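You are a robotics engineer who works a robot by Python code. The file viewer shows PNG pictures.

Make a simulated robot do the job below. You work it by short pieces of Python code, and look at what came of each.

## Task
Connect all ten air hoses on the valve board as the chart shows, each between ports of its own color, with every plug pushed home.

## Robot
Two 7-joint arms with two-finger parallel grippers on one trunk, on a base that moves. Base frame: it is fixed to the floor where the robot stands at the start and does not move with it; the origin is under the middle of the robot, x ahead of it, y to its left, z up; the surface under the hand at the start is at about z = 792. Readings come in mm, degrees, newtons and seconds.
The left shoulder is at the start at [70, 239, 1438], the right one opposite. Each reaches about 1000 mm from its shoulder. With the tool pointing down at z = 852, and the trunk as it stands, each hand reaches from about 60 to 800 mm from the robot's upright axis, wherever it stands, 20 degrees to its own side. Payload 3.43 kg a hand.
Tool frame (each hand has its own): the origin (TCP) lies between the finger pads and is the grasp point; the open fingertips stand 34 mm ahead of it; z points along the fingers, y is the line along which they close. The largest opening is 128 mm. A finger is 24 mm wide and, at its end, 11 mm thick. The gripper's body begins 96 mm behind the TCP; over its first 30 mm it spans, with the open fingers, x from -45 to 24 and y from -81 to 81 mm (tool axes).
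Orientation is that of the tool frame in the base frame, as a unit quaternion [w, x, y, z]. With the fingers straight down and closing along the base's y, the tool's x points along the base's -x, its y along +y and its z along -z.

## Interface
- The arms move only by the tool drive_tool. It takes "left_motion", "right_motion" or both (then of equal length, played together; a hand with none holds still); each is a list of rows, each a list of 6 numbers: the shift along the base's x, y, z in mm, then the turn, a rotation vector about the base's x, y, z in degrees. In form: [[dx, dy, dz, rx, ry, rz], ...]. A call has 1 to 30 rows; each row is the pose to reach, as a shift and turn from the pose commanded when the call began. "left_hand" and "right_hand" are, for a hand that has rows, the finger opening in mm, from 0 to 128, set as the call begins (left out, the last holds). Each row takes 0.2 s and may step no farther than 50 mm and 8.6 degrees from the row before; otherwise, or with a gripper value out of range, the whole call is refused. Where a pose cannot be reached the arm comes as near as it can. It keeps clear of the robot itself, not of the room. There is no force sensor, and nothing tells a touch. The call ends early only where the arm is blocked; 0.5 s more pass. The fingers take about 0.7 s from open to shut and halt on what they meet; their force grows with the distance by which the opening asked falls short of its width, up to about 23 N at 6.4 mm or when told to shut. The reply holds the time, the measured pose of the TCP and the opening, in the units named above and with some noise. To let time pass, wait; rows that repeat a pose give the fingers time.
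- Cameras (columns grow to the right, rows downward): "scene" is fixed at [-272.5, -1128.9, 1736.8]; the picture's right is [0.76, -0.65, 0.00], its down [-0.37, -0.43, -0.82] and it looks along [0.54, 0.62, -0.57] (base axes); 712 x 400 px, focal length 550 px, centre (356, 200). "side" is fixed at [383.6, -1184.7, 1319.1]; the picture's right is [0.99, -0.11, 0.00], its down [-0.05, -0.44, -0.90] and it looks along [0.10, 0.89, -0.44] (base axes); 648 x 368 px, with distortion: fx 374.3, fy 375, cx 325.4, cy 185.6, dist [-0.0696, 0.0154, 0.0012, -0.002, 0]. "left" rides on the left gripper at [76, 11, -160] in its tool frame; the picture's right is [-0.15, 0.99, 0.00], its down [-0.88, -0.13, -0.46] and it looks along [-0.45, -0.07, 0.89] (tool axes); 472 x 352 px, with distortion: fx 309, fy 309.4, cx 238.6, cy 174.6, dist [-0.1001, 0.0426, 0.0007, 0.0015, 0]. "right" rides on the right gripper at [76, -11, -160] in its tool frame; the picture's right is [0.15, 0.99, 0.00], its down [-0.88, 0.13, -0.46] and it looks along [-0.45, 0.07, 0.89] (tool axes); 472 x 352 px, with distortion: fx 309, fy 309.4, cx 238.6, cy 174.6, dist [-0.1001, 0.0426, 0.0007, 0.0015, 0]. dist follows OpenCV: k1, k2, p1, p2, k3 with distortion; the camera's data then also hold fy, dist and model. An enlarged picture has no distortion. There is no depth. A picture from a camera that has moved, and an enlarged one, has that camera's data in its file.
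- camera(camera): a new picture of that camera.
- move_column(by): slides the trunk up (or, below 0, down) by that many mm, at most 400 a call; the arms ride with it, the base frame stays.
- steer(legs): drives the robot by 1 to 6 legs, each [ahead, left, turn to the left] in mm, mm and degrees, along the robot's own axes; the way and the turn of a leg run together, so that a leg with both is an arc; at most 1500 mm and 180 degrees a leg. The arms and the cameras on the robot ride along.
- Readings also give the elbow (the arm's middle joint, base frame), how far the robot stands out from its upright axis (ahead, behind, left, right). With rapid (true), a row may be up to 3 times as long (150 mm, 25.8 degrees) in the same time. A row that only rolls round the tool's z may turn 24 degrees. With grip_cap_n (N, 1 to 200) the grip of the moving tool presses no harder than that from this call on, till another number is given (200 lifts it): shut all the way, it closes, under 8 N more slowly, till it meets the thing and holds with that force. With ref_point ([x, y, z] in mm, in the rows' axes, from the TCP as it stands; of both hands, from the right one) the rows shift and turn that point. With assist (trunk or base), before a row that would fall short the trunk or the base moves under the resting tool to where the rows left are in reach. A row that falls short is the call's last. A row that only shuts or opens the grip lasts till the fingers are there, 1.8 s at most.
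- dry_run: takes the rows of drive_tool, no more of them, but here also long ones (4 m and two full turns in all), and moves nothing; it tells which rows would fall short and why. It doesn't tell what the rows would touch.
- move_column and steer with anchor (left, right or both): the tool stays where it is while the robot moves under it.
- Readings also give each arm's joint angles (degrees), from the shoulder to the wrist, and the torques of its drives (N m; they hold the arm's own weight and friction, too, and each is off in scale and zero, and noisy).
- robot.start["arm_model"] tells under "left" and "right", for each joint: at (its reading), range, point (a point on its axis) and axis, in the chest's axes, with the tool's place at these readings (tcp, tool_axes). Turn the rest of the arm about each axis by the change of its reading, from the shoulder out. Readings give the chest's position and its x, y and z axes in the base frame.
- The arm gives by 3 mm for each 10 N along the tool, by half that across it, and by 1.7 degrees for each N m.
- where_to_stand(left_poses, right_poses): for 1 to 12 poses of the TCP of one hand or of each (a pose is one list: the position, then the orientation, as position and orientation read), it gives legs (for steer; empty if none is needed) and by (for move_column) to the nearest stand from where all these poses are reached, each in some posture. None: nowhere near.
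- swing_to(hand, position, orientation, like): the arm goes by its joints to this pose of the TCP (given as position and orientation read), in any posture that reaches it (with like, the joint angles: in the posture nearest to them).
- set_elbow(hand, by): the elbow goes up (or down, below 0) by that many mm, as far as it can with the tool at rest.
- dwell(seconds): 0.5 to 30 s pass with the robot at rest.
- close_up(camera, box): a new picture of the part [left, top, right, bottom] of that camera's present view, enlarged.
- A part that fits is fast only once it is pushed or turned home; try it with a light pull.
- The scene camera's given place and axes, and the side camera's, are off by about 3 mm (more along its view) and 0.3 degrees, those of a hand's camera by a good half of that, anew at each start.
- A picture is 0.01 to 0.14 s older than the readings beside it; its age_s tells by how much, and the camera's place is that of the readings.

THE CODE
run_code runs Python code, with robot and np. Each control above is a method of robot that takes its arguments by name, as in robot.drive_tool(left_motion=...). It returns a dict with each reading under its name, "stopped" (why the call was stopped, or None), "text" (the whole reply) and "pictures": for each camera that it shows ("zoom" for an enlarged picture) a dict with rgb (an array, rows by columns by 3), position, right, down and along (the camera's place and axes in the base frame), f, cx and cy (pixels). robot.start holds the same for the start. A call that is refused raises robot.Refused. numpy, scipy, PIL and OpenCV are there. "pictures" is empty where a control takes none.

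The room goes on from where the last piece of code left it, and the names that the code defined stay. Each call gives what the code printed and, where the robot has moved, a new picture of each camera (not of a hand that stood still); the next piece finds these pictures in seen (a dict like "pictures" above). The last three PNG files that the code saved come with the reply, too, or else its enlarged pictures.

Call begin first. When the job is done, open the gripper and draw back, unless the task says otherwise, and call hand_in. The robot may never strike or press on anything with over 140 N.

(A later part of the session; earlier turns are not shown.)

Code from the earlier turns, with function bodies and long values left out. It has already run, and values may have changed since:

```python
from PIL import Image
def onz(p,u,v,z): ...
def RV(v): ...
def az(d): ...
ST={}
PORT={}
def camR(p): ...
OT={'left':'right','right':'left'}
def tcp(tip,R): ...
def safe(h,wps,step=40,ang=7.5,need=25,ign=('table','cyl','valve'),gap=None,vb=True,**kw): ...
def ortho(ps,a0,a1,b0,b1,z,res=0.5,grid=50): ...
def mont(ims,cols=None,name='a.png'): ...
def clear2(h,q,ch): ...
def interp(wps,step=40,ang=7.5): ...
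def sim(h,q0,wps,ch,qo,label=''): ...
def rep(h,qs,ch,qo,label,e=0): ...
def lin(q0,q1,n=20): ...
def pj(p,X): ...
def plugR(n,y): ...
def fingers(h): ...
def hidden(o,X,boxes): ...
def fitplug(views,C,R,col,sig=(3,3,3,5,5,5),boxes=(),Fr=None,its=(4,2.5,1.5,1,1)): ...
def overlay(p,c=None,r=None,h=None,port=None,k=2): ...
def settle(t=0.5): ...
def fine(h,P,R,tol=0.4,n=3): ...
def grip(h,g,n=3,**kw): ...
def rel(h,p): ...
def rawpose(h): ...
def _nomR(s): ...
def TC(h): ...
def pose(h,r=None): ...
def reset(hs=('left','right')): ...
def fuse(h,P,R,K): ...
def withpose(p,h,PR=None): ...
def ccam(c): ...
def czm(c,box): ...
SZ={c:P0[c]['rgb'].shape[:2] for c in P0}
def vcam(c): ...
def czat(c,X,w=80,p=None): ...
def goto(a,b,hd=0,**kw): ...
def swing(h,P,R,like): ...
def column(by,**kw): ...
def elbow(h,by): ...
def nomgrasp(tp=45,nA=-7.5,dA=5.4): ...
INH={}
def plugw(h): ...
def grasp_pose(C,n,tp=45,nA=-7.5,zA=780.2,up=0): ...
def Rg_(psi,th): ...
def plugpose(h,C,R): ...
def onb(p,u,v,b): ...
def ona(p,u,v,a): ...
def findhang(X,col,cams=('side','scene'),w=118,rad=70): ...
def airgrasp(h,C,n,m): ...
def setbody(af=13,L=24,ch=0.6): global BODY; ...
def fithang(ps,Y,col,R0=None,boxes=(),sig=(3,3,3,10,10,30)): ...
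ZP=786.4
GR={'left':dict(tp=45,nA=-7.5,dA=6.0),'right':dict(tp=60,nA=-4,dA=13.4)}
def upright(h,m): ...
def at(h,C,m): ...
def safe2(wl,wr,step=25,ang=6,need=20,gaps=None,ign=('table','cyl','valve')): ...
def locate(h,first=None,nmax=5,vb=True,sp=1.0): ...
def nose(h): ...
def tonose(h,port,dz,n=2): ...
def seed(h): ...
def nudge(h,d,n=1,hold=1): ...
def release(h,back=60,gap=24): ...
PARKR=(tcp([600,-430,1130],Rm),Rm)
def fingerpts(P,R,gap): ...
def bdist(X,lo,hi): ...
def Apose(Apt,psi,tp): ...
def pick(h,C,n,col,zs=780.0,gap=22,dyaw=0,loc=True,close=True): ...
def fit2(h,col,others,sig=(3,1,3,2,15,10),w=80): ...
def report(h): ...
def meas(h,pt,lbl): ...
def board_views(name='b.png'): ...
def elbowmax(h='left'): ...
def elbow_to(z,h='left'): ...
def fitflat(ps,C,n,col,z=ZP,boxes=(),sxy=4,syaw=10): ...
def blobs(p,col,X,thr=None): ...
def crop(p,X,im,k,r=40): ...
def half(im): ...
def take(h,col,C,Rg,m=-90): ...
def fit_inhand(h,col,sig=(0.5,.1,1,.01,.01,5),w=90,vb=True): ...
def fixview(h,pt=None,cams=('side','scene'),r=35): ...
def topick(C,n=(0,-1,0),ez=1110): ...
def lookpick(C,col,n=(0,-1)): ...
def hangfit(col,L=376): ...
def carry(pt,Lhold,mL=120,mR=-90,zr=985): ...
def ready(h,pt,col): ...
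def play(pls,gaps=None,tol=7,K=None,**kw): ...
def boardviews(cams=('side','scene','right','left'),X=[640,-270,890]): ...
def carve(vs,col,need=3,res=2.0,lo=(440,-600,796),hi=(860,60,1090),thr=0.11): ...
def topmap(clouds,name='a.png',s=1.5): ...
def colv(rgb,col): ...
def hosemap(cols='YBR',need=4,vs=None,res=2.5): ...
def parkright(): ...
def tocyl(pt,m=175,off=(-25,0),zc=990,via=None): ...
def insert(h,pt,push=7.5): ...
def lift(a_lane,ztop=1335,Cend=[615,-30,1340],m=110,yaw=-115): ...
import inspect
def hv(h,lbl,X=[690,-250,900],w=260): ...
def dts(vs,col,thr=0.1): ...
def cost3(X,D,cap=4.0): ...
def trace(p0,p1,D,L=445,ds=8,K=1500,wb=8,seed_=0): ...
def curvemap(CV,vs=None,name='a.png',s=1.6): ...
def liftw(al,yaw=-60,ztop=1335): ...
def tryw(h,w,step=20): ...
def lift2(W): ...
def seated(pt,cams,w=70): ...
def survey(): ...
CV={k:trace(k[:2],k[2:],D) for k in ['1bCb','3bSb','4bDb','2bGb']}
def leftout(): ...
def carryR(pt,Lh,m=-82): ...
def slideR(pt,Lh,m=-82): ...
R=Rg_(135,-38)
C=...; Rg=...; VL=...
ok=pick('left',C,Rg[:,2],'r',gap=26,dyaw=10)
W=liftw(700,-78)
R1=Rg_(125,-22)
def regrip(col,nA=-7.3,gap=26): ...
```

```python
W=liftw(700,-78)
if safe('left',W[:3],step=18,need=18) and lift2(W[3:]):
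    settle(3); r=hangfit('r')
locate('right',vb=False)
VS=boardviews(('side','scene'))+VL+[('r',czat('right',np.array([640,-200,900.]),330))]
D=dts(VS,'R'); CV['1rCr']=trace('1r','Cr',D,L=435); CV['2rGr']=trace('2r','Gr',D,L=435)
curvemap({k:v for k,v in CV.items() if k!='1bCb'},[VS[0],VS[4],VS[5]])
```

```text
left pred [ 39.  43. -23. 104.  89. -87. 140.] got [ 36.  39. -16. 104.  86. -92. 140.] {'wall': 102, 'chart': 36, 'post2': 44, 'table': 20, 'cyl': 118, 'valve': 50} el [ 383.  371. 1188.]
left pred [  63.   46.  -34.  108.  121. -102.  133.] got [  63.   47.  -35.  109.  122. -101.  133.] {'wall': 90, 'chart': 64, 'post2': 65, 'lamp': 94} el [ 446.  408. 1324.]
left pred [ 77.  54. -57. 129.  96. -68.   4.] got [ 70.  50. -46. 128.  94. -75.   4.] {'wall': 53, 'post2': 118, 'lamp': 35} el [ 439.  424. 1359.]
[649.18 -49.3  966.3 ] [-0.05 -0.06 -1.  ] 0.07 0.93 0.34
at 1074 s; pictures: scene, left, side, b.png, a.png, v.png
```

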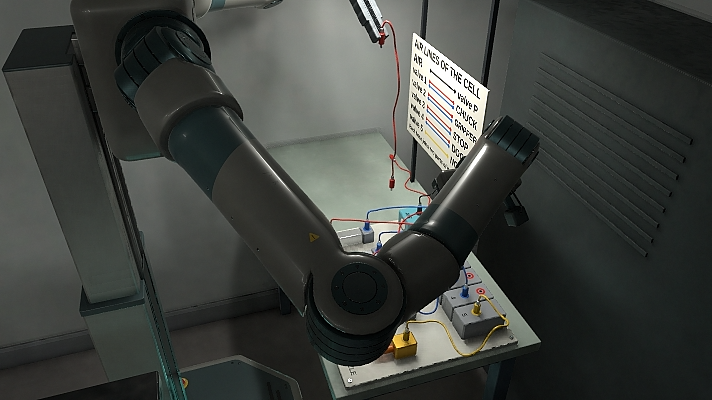

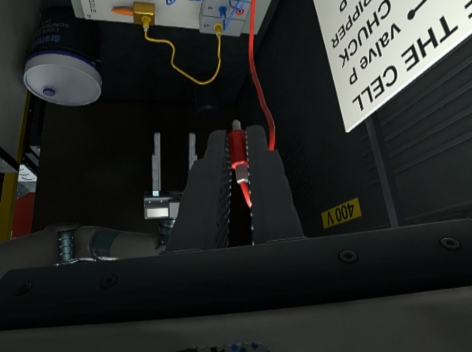

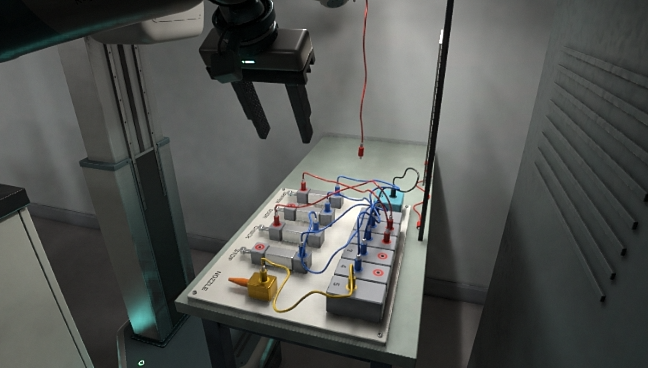

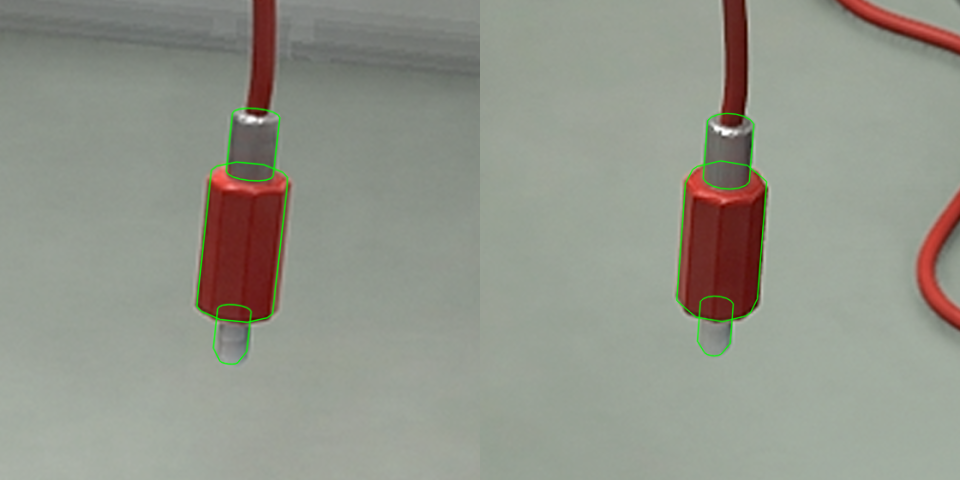

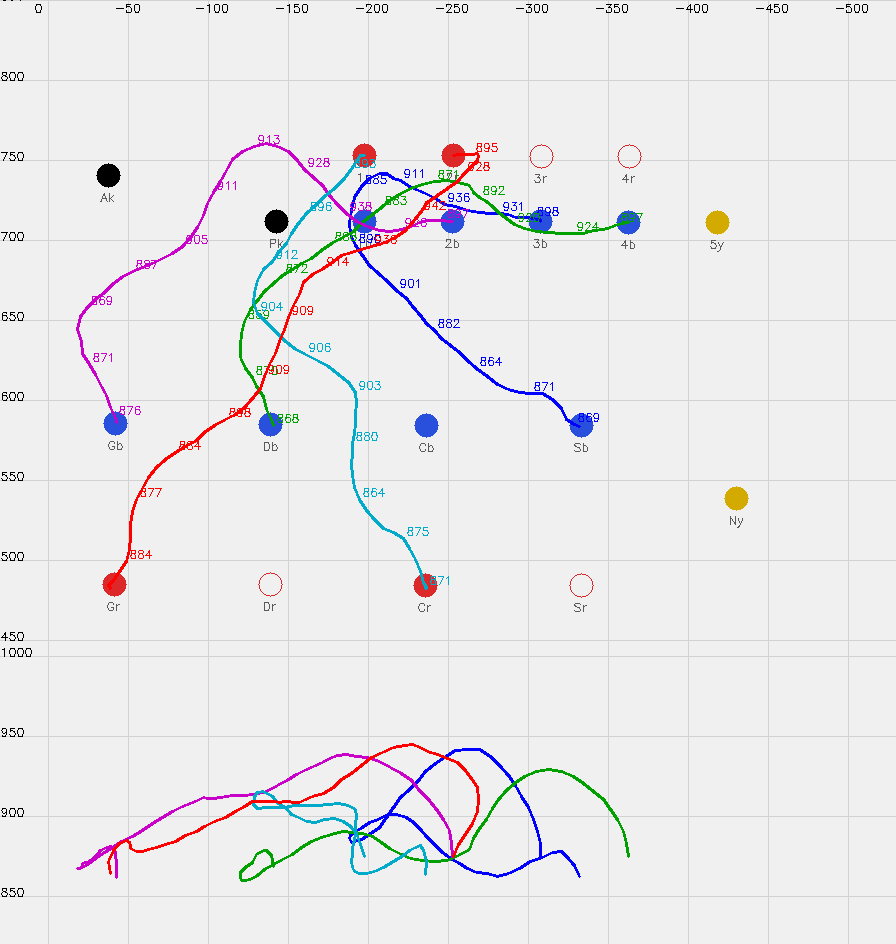

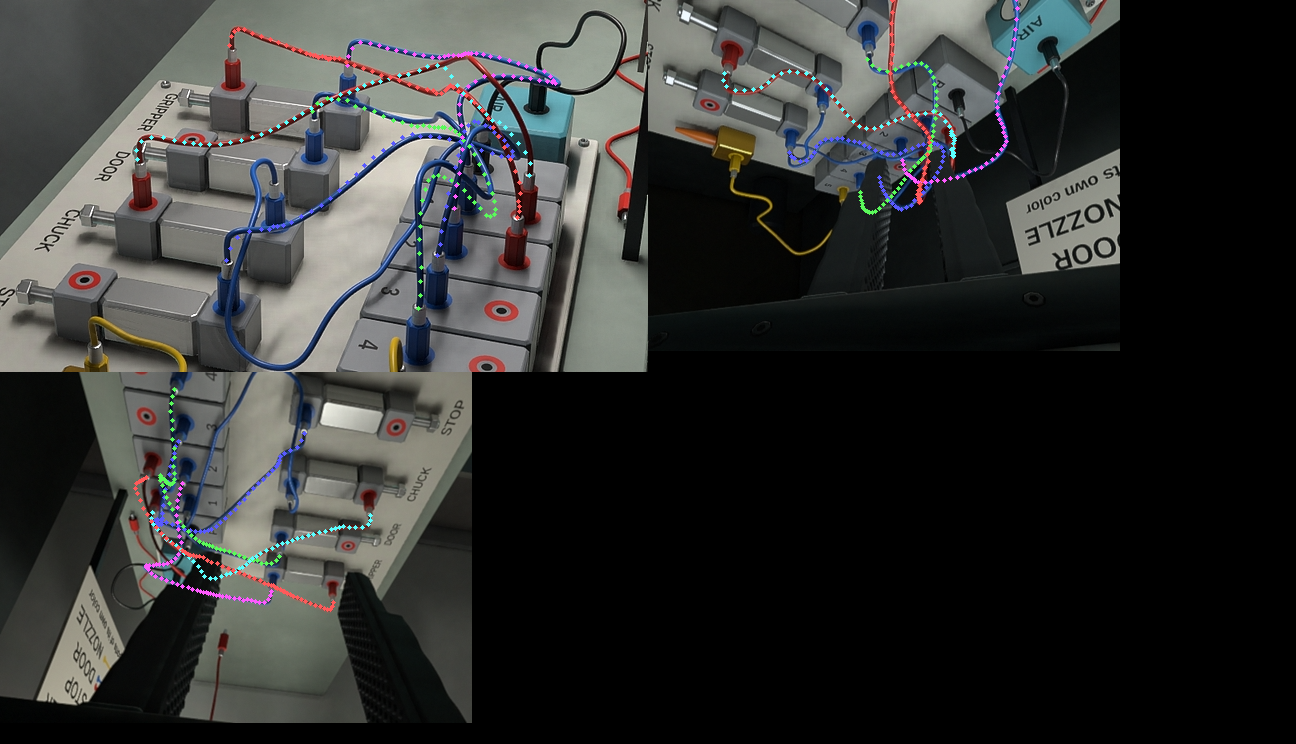

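```python
ok=take('right','r',r[0],r[1]); print(ok)
LH=[605,-110,1055]
if ok and carryR('3r',LH):
    settle(1); locate('right','3r'); mont([czat('scene',np.array([740,-250,930.]),200),czat('side',np.array([740,-300,930.]),160)],name='b.png')
```

```text
no rings
[ 0.21  0.77 -0.05] 0.06 0.95
resid [0.23 0.17 0.08] 0.05 0.98
gap 12.0
inhand right dx [ 0.08  0.    0.4   0.    0.   -0.95] [20] 0.05 1.0
right tilt 30.1 corners n [np.float64(-4.4), np.float64(7.7)] c [ 1.75  0.36 31.06]
True
{'Lwall': 62, 'Rchart': 67, 'Rpost1': 80} [ 46.  42. -60. 131.  55. -64.  12.] [ 50.  29. -51.  62.  82. -79. -79.]
locate right ['3r', '4r'] d [ 0.7  -0.69  0.78  0.   -0.01 -0.05] sd [0.24 0.3  0.47] res 0.06
at 1091 s; pictures: scene, right, left, side, a.png, b.png
```

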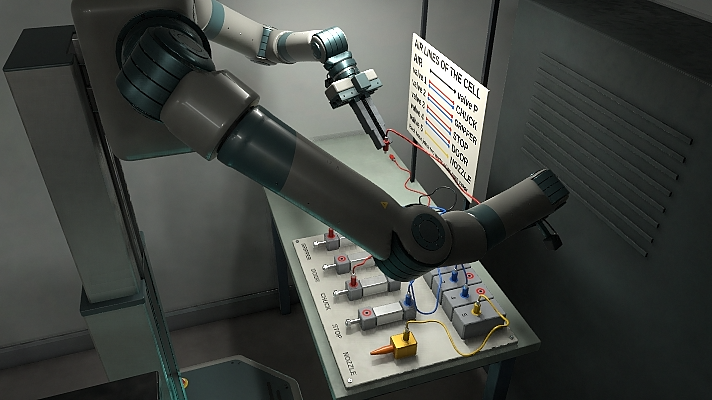

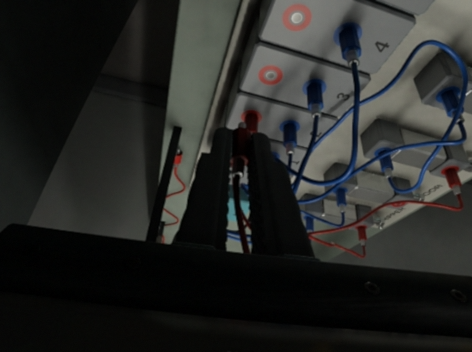

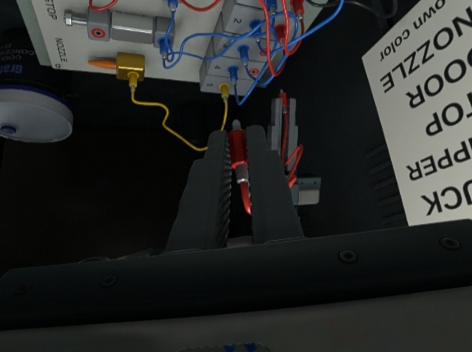

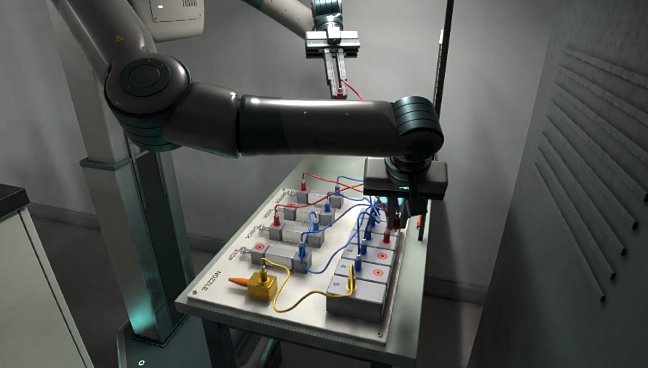

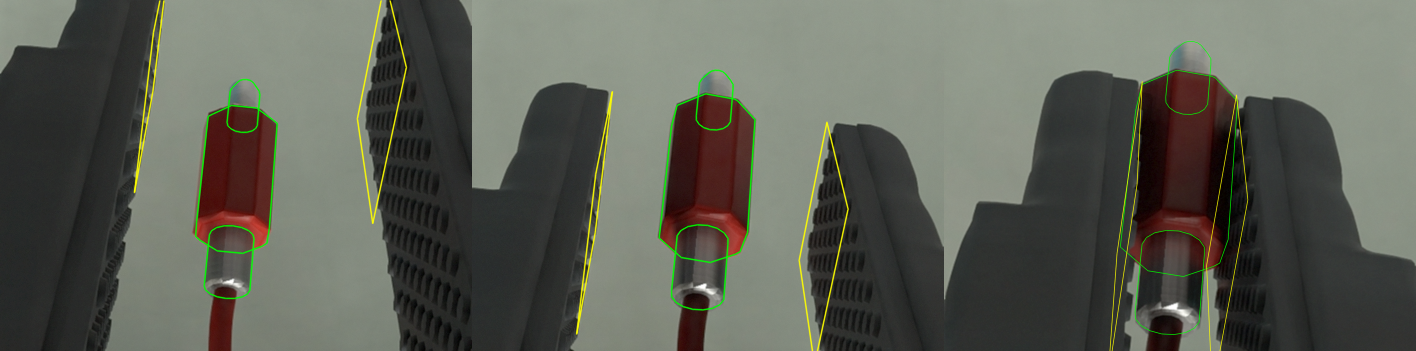

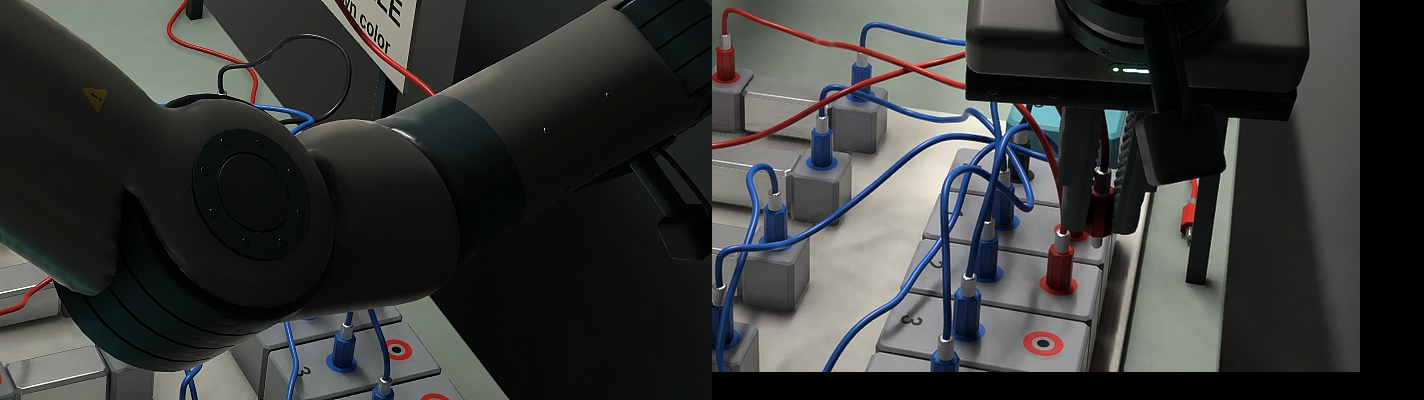

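```python
slideR('3r',LH)
```

```text
{} [ 40.  42. -62. 126.  50. -58.   8.] [ 46.  28. -53.  61.  81. -74. -81.]
locate right ['3r', '4r'] d [-0.74  0.34 -0.07 -0.02  0.01 -0.05] sd [0.14 0.31 0.39] res 0.04
inhand right dx [ 0.04  0.01  0.06 -0.    0.   -0.25] [19] 0.02 1.0
right tilt 30.1 corners n [np.float64(-4.4), np.float64(7.6)] c [ 1.81  0.37 31.09]
[-1.22  0.66 11.14]
at 1095 s; pictures: scene, right, left, side, a.png
```

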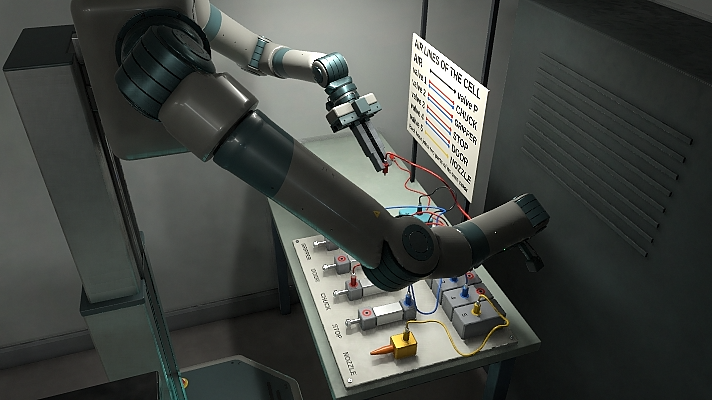

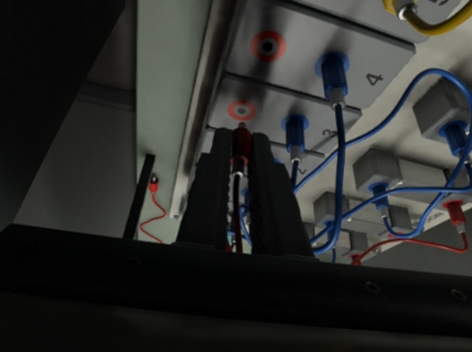

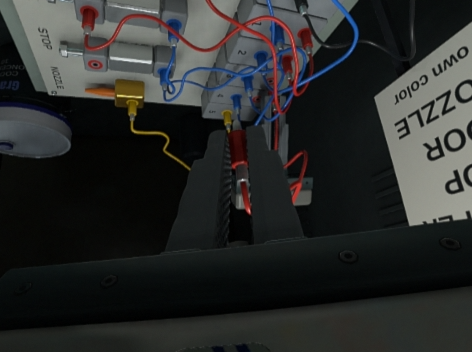

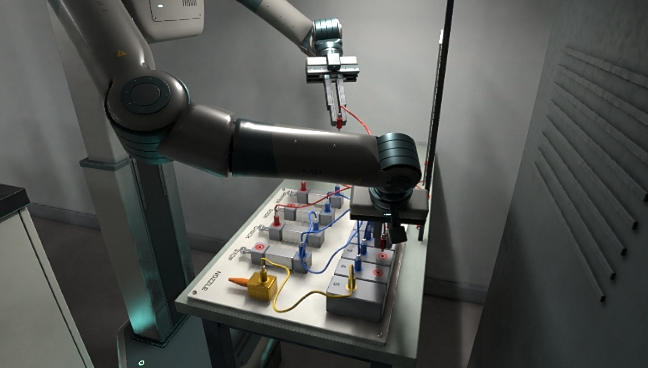

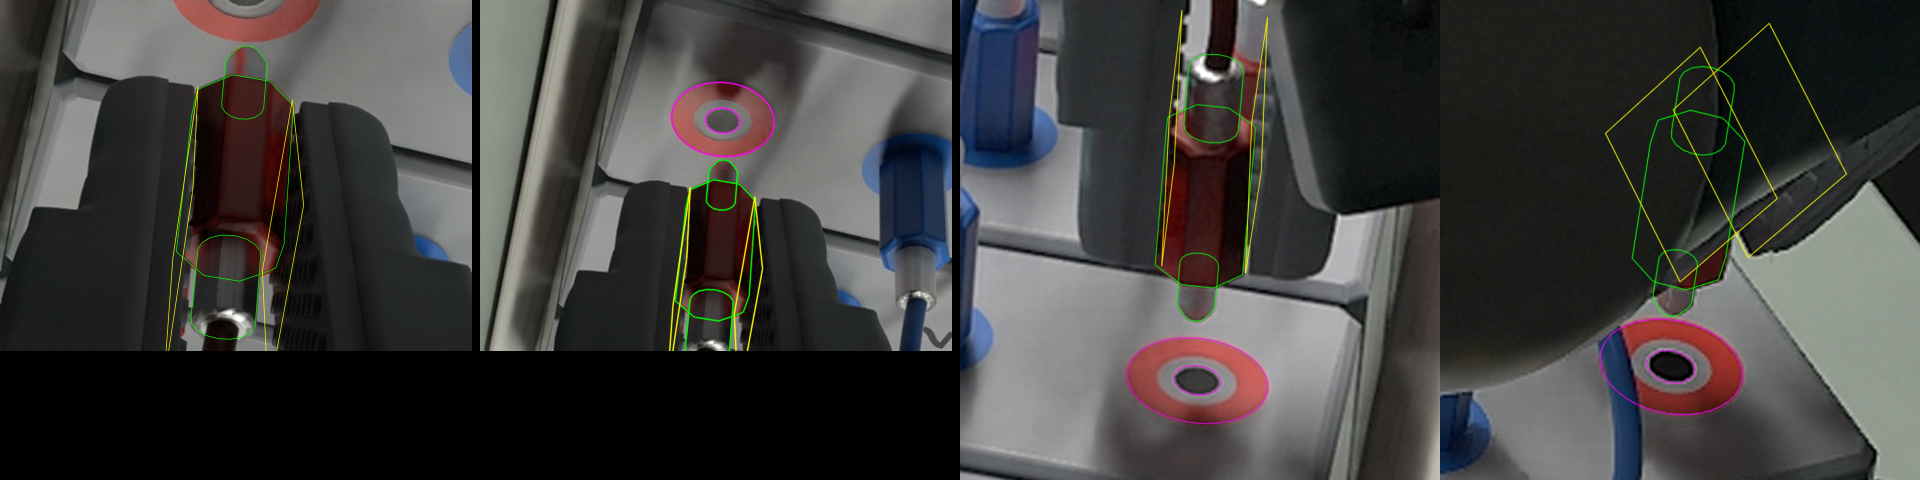

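```python
r=insert('right','3r'); print(r)
if r: release('right',110,gap=20)
```

```text
locate right ['3r', '4r'] d [ 1.02 -0.1   0.47  0.01 -0.01 -0.02] sd [0.14 0.32 0.38] res 0.02
above [-0.01 -0.32  3.44]
in cmd -4.0 nose [-0.02  0.51 -2.72] dtq [-2.1  0.2 -0.8  0.1 -0.7  0.2  0. ]
push cmd -16.5 nose [ -0.19   0.79 -10.32] dtq [-5.6 -0.6 -2.6 -3.8 -2.   1.1 -0. ]
pull cmd -6.3 nose [-0.21  0.43 -8.89] dtq [ 5.3  0.1  2.6  1.4  0.9 -0.1 -0.1]
True
at 1109 s; pictures: scene, right, side, i.png
```

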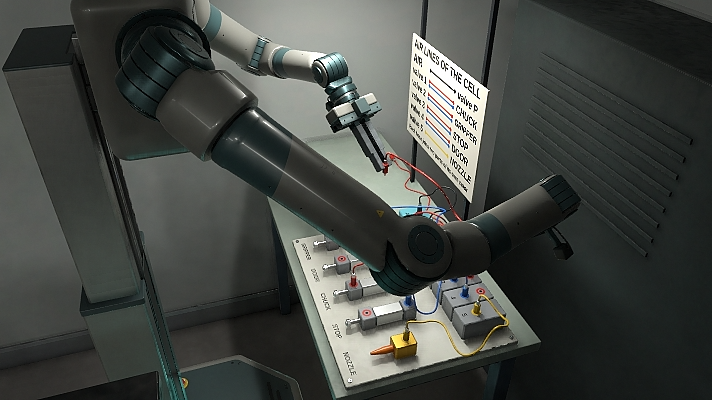

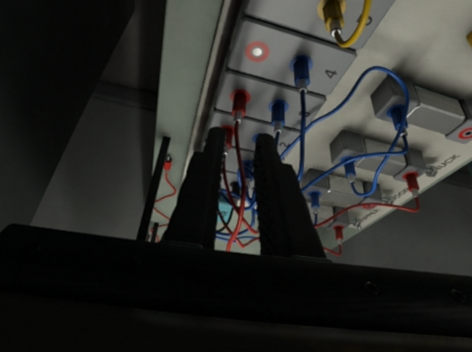

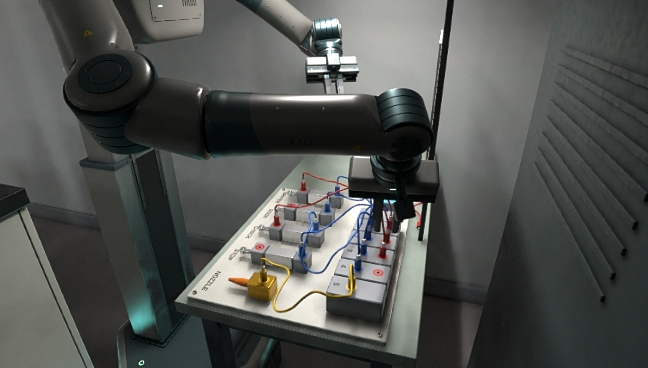

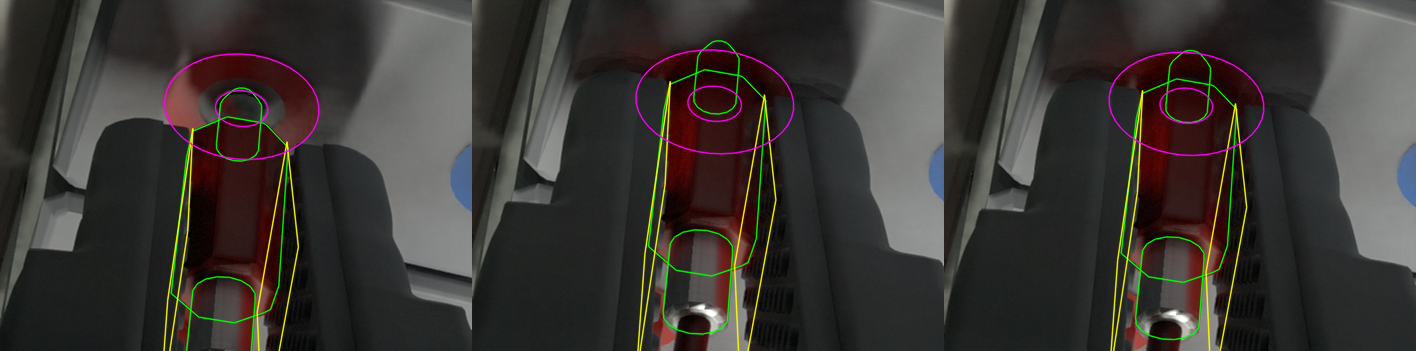

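```python
if parkright():
    if tocyl('Sr',m=160,off=(0,0),via=[at('left',[540,-200,1040],130)]): ready('left','Sr','r')
```

```text
left pred [ 11.  -1. -80.  98. -29. -79.  62.] got [ 10.  -1. -80.  98. -29. -78.  62.] {'table': 77, 'cyl': 28} el [ 245.   69. 1024.]
locate left ['Sr'] d [ 0.26 -0.04  0.44 -0.   -0.    0.  ] sd [0.81 0.36 0.53] res 0.0
inhand left dx [ 0.05 -0.03 -0.01  0.    0.   -0.8 ] [21] 0.05 1.0
left tilt 45.0 corners n [np.float64(-6.8), np.float64(10.2)] c [-2.93 -0.71 34.53]
[-0.22  0.61 12.86]
at 1119 s; pictures: scene, right, left, side, a.png
```

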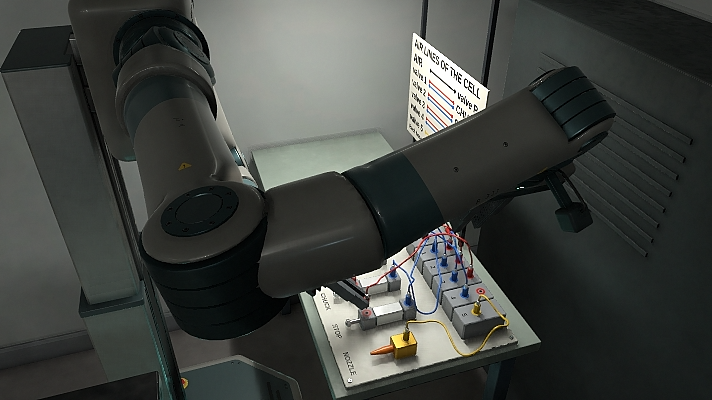

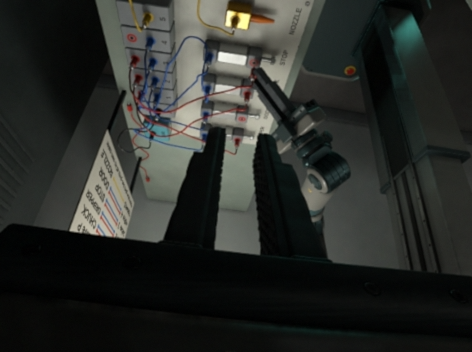

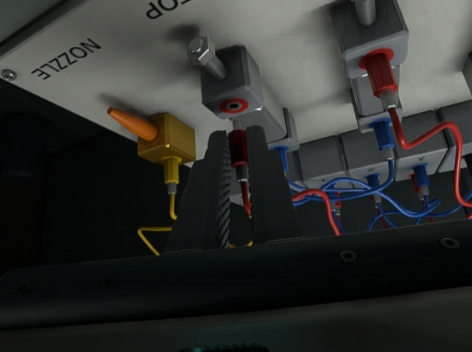

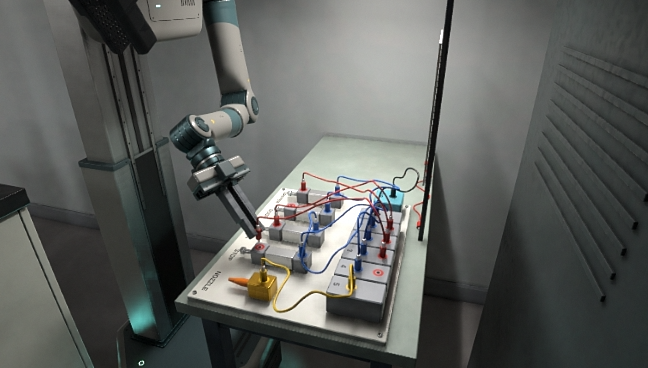

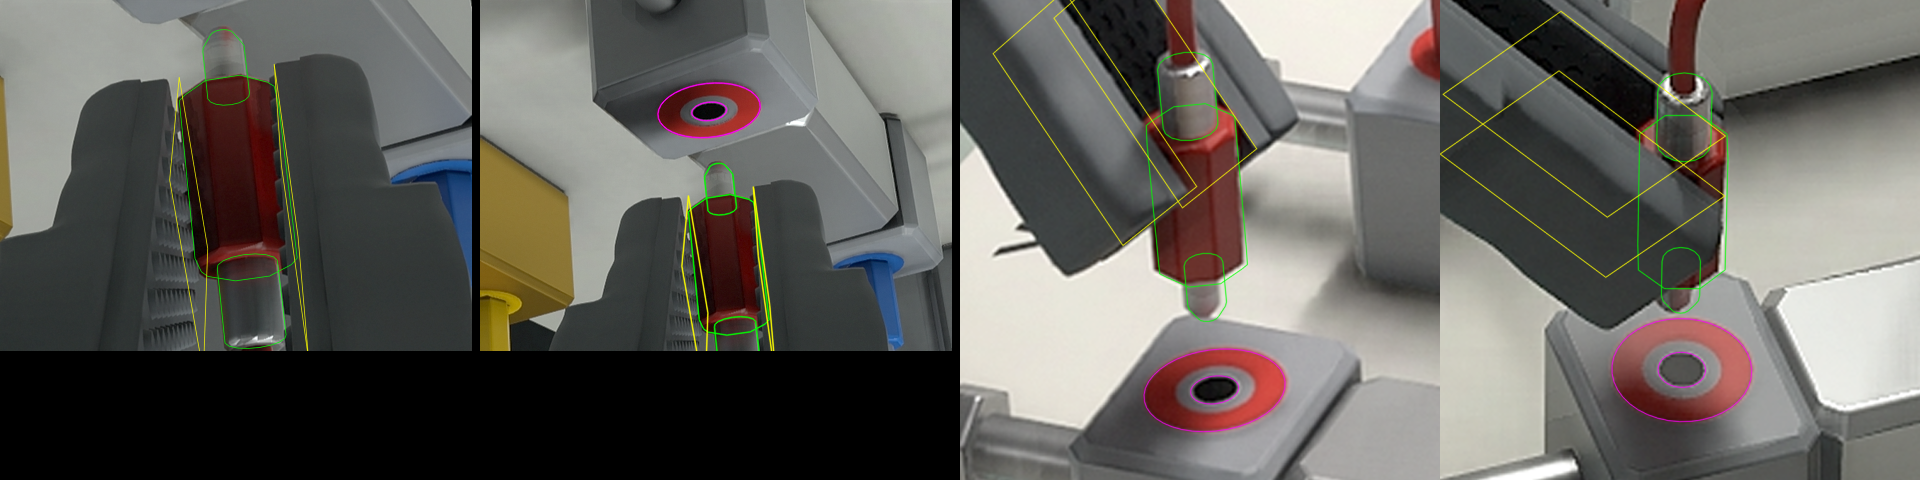

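```python
r=insert('left','Sr'); print(r)
def homeview(pt,cams=('side','scene'),r=30,w=70):
    C=PORT[pt]+[0,0,12]; Rg=plugR([0,0,-1],[0,1.,0]); o=[]
    for c in cams:
        p=czat(c,C,w if c in OT else SZ[c][1]/6); o.append(crop(p,C,overlay(p,C,Rg,None,PORT[pt],k=3),3,r))
    return o
mont(homeview('Sr')+homeview('Cr'),name='b.png')
```

```text
locate left ['Sr'] d [-0.4  -0.5  -0.32 -0.    0.   -0.  ] sd [0.83 0.37 0.5 ] res 0.0
above [-0.41 -0.51  3.68]
no rings
in cmd -4.0 nose [ 1.14 -0.75 -1.42] dtq [-2.1  1.8 -0.5 -1.4  1.1 -0.6  0.1]
no rings
push cmd -16.5 nose [ 1.15 -0.53 -9.16] dtq [-4.3  4.8 -2.4 -5.9  3.1 -0.8  0.1]
no rings
pull cmd -6.3 nose [ 0.56 -0.17 -9.25] dtq [ 0.4 -0.6 -0.7  1.4 -0.6 -0.5 -0.2]
True
at 1128 s; pictures: scene, left, side, i.png, b.png
```

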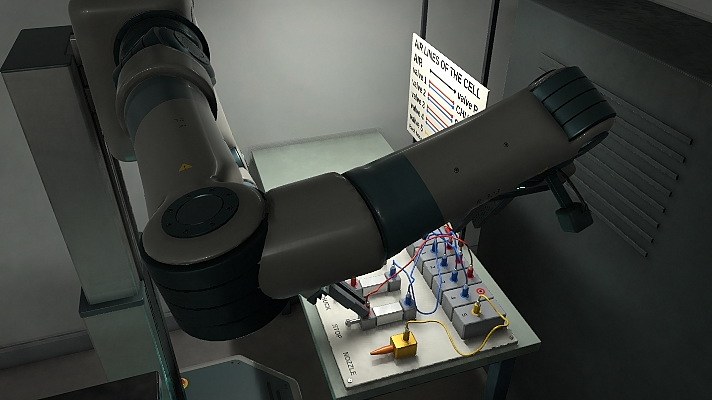

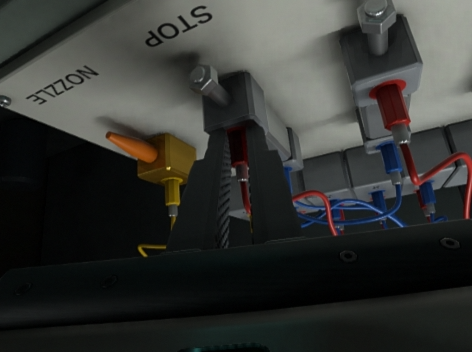

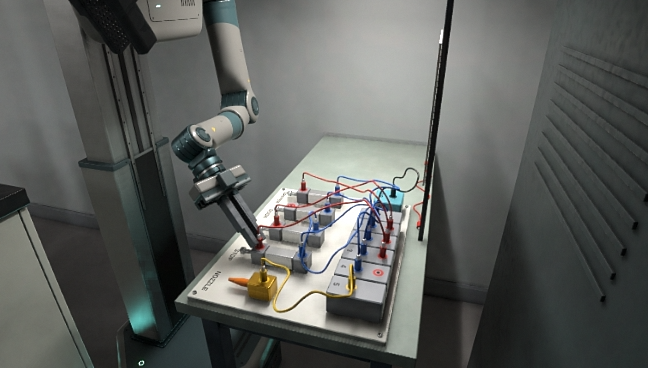

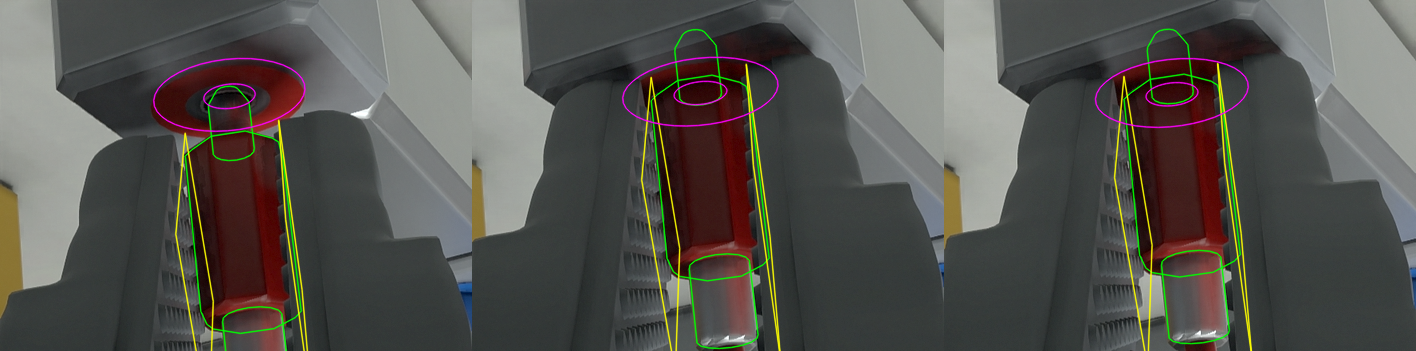

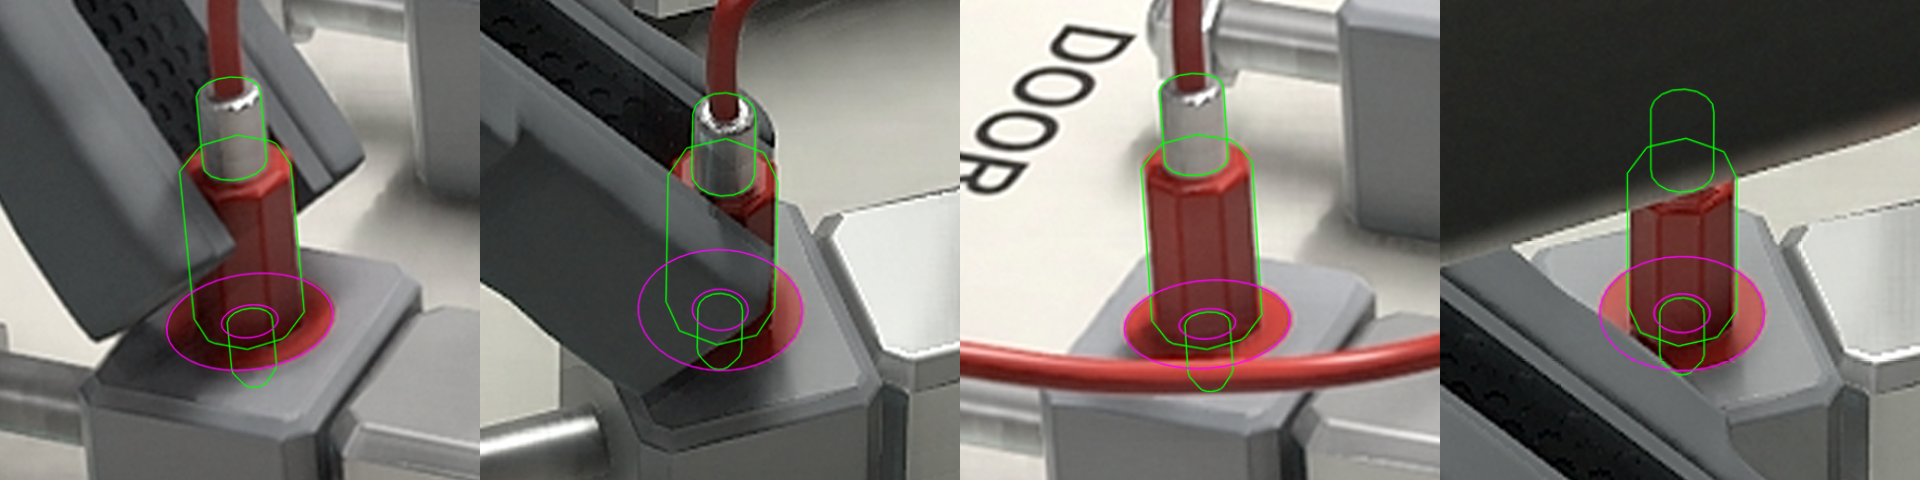

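```python
release('left',90)
R=Rg_(135,-38)
if safe('left',[(tcp([480,-230,1000],R),R),(tcp([560,-130,1030],R),R)],vb=False):
    VL=hv('left','l1',[660,-220,890],400)
    R=Rg_(-130,25)
    if safe('left',[(tcp([600,-20,1010],R),R)],gap=24):
        if ST['left_elbow'][2]>1140: elbow_to(1110)
        R=Rg_(-60,25); tryw('left',[(tcp([660,200,950],R),R)])
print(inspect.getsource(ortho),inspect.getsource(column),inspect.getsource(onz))
```

```text
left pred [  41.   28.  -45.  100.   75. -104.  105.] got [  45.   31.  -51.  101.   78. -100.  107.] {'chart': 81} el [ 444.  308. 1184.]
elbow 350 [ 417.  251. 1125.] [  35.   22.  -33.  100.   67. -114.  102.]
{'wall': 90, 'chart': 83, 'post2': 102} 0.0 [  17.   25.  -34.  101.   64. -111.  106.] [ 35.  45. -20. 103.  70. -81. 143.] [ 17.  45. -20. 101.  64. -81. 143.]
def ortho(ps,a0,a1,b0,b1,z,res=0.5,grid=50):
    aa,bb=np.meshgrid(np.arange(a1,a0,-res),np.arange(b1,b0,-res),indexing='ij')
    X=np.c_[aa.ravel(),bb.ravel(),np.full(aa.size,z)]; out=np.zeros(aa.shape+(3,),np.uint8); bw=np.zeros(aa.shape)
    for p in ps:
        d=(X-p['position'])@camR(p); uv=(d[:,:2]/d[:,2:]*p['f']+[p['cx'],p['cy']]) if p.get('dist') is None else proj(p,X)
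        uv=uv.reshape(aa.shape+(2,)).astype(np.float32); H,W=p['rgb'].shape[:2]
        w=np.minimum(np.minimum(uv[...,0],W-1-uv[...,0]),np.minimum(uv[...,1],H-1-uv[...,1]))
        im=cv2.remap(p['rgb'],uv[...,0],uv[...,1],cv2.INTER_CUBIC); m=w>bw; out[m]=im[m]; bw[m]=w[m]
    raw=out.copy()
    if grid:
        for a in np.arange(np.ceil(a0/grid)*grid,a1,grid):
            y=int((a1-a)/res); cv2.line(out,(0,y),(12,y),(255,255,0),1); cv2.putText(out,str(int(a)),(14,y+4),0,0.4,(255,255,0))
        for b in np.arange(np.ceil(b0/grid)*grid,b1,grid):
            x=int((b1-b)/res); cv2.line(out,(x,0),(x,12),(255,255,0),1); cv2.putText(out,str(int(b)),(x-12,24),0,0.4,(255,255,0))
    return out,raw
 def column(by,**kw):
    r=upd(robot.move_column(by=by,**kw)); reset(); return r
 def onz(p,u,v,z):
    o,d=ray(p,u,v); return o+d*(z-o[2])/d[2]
at 1139 s; pictures: scene, left, side, 2231_zoom.png, 2232_zoom.png
```

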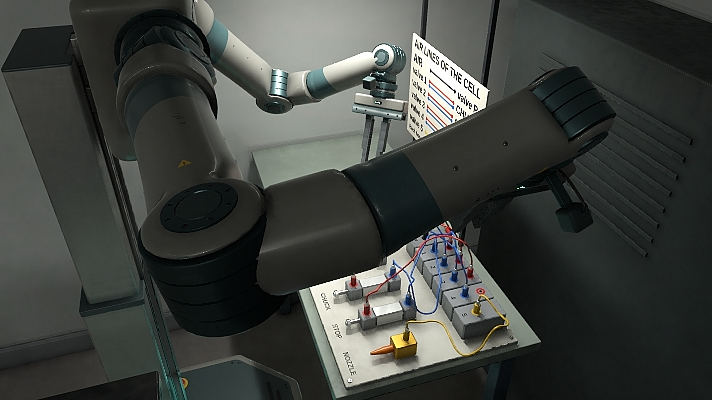

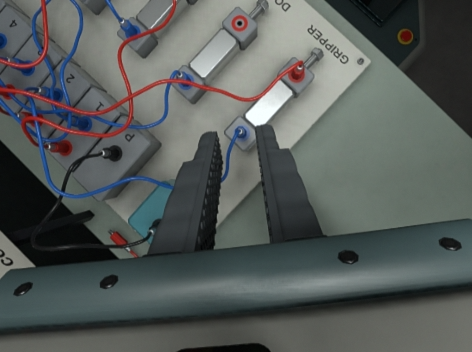

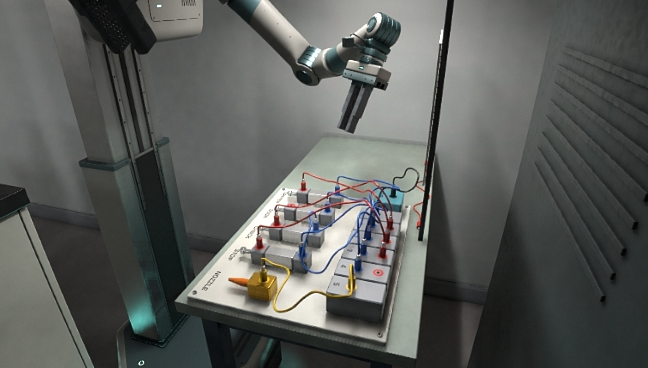

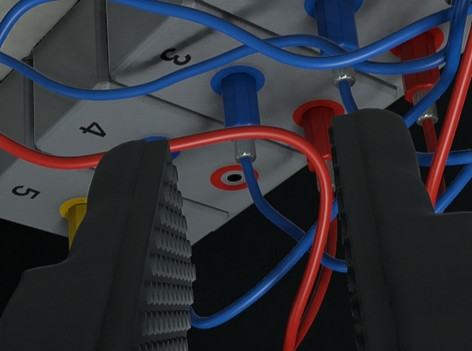

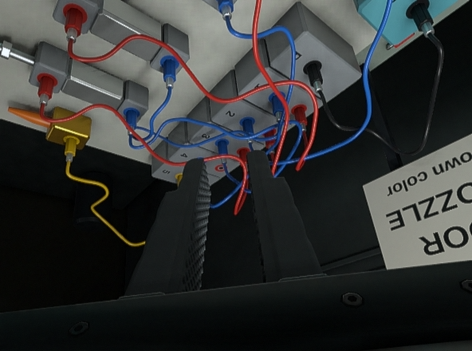

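```python
R=Rg_(-30,50); w=[(tcp([640,120,930],Rg_(-60,35)),Rg_(-60,35)),(tcp([700,130,880],R),R)]
tryw('left',w)
if safe('left',w,gap=110):
    settle(1); p1=czm('left',[0,0,472,352]); 
    safe('right',[PARKR],gap=60,vb=False); ps=czat('scene',np.array([780,200,785.]),170)
    o1,_=ortho([p1],680,880,-120,420,782,0.5); o2,_=ortho([ps],680,880,-120,420,782,0.5); mont([o1,o2],1)
```

```text
{'chart': 85, 'table': 94} 0.0 [  -2.   21.  -33.  101.   44. -110.  106.] [ 34.  37.  -3. 107.  69. -52. 150.] [ -2.  21.  -3. 101.  44. -52. 150.]
left pred [ -2.  21.  -3. 101.  44. -52. 150.] got [ -1.  14.   5. 100.  43. -58. 142.] {'chart': 85, 'table': 94} el [ 184.  216. 1025.]
at 1146 s; pictures: scene, right, left, side, a.png
```

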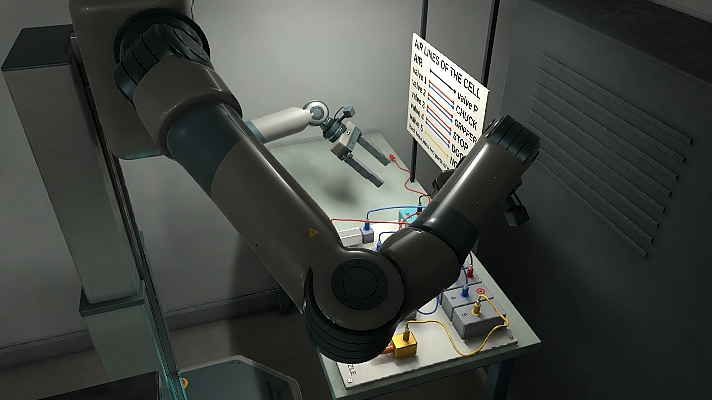

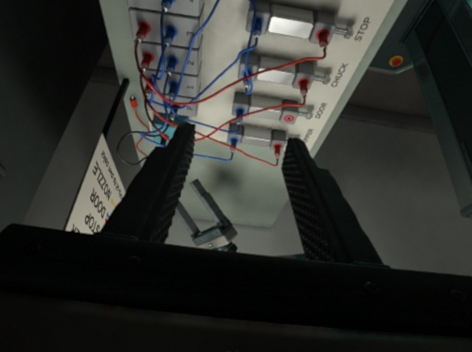

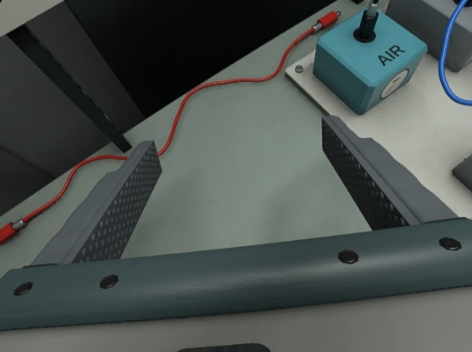

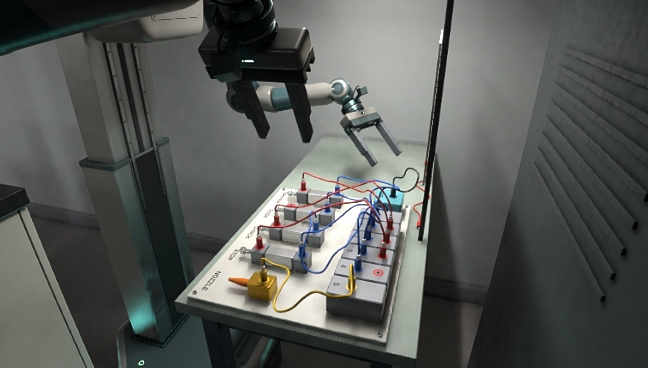

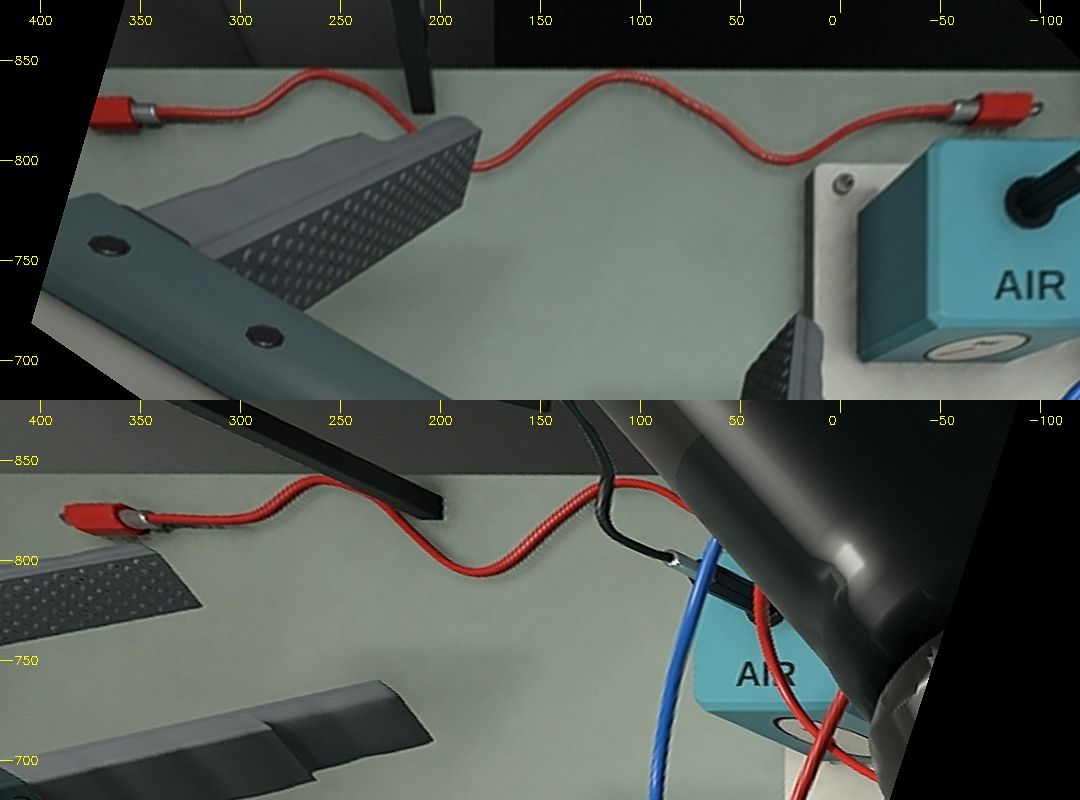

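```python
def hoseline(X,rad=22,z=782.2,w=130):
    p=czat('left',np.r_[X[:2],z],w); v,u=np.nonzero(colv(p['rgb'],'r')>0.15)
    d=np.c_[(u-p['cx'])/p['f'],(v-p['cy'])/p['f'],np.ones(len(u))]@camR(p).T; Y=p['position']+d*((z-p['position'][2])/d[:,2])[:,None]
    Y=Y[np.linalg.norm(Y[:,:2]-X[:2],axis=1)<rad]; c=Y.mean(0); t=np.linalg.svd(Y-c,full_matrices=False)[2][0]; t*=np.sign(t[0])
    return c,t,p
H0=np.array([820,141,782.2]); n=az(-38)
def hp(H,up): return grasp_pose(H,n,45,0,780.2,up)
tryw('left',[hp(H0-n*70,60),hp(H0-n*15,25),hp(H0,20),hp(H0,0)])
if safe('left',[hp(H0-n*70,60)],gap=22) and safe('left',[hp(H0-n*15,25)],need=12,step=15):
    settle(1); c,t,p=hoseline(H0); print(c,t,np.degrees(np.arctan2(t[1],t[0])))
    mont([overlay(p,h='left',k=1),czat('scene',np.array([810,170,820.]),120)])
```

```text
{'chart': 17, 'post2': 21, 'table': 6} 0.0 [  2.  14.  -3.  57.  45. -61. 119.] [ 23.  20.   4.  96.  53. -51. 140.] [ 23.  14.  -3.  57.  53. -51. 119.]
left pred [ 13.  20.   1.  78.  53. -61. 129.] got [ 13.  20.   2.  78.  53. -61. 128.] {'chart': 66, 'post2': 45, 'table': 66} el [ 283.  254. 1058.]
left pred [ 20.  16.  -2.  65.  52. -55. 124.] got [ 20.  15.  -1.  65.  51. -55. 124.] {'chart': 23, 'post2': 27, 'table': 30} el [ 330.  222. 1064.]
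[821.42 142.94 782.2 ] [ 0.65 -0.76  0.  ] -49.33274399404788
at 1151 s; pictures: scene, left, side, a.png
```

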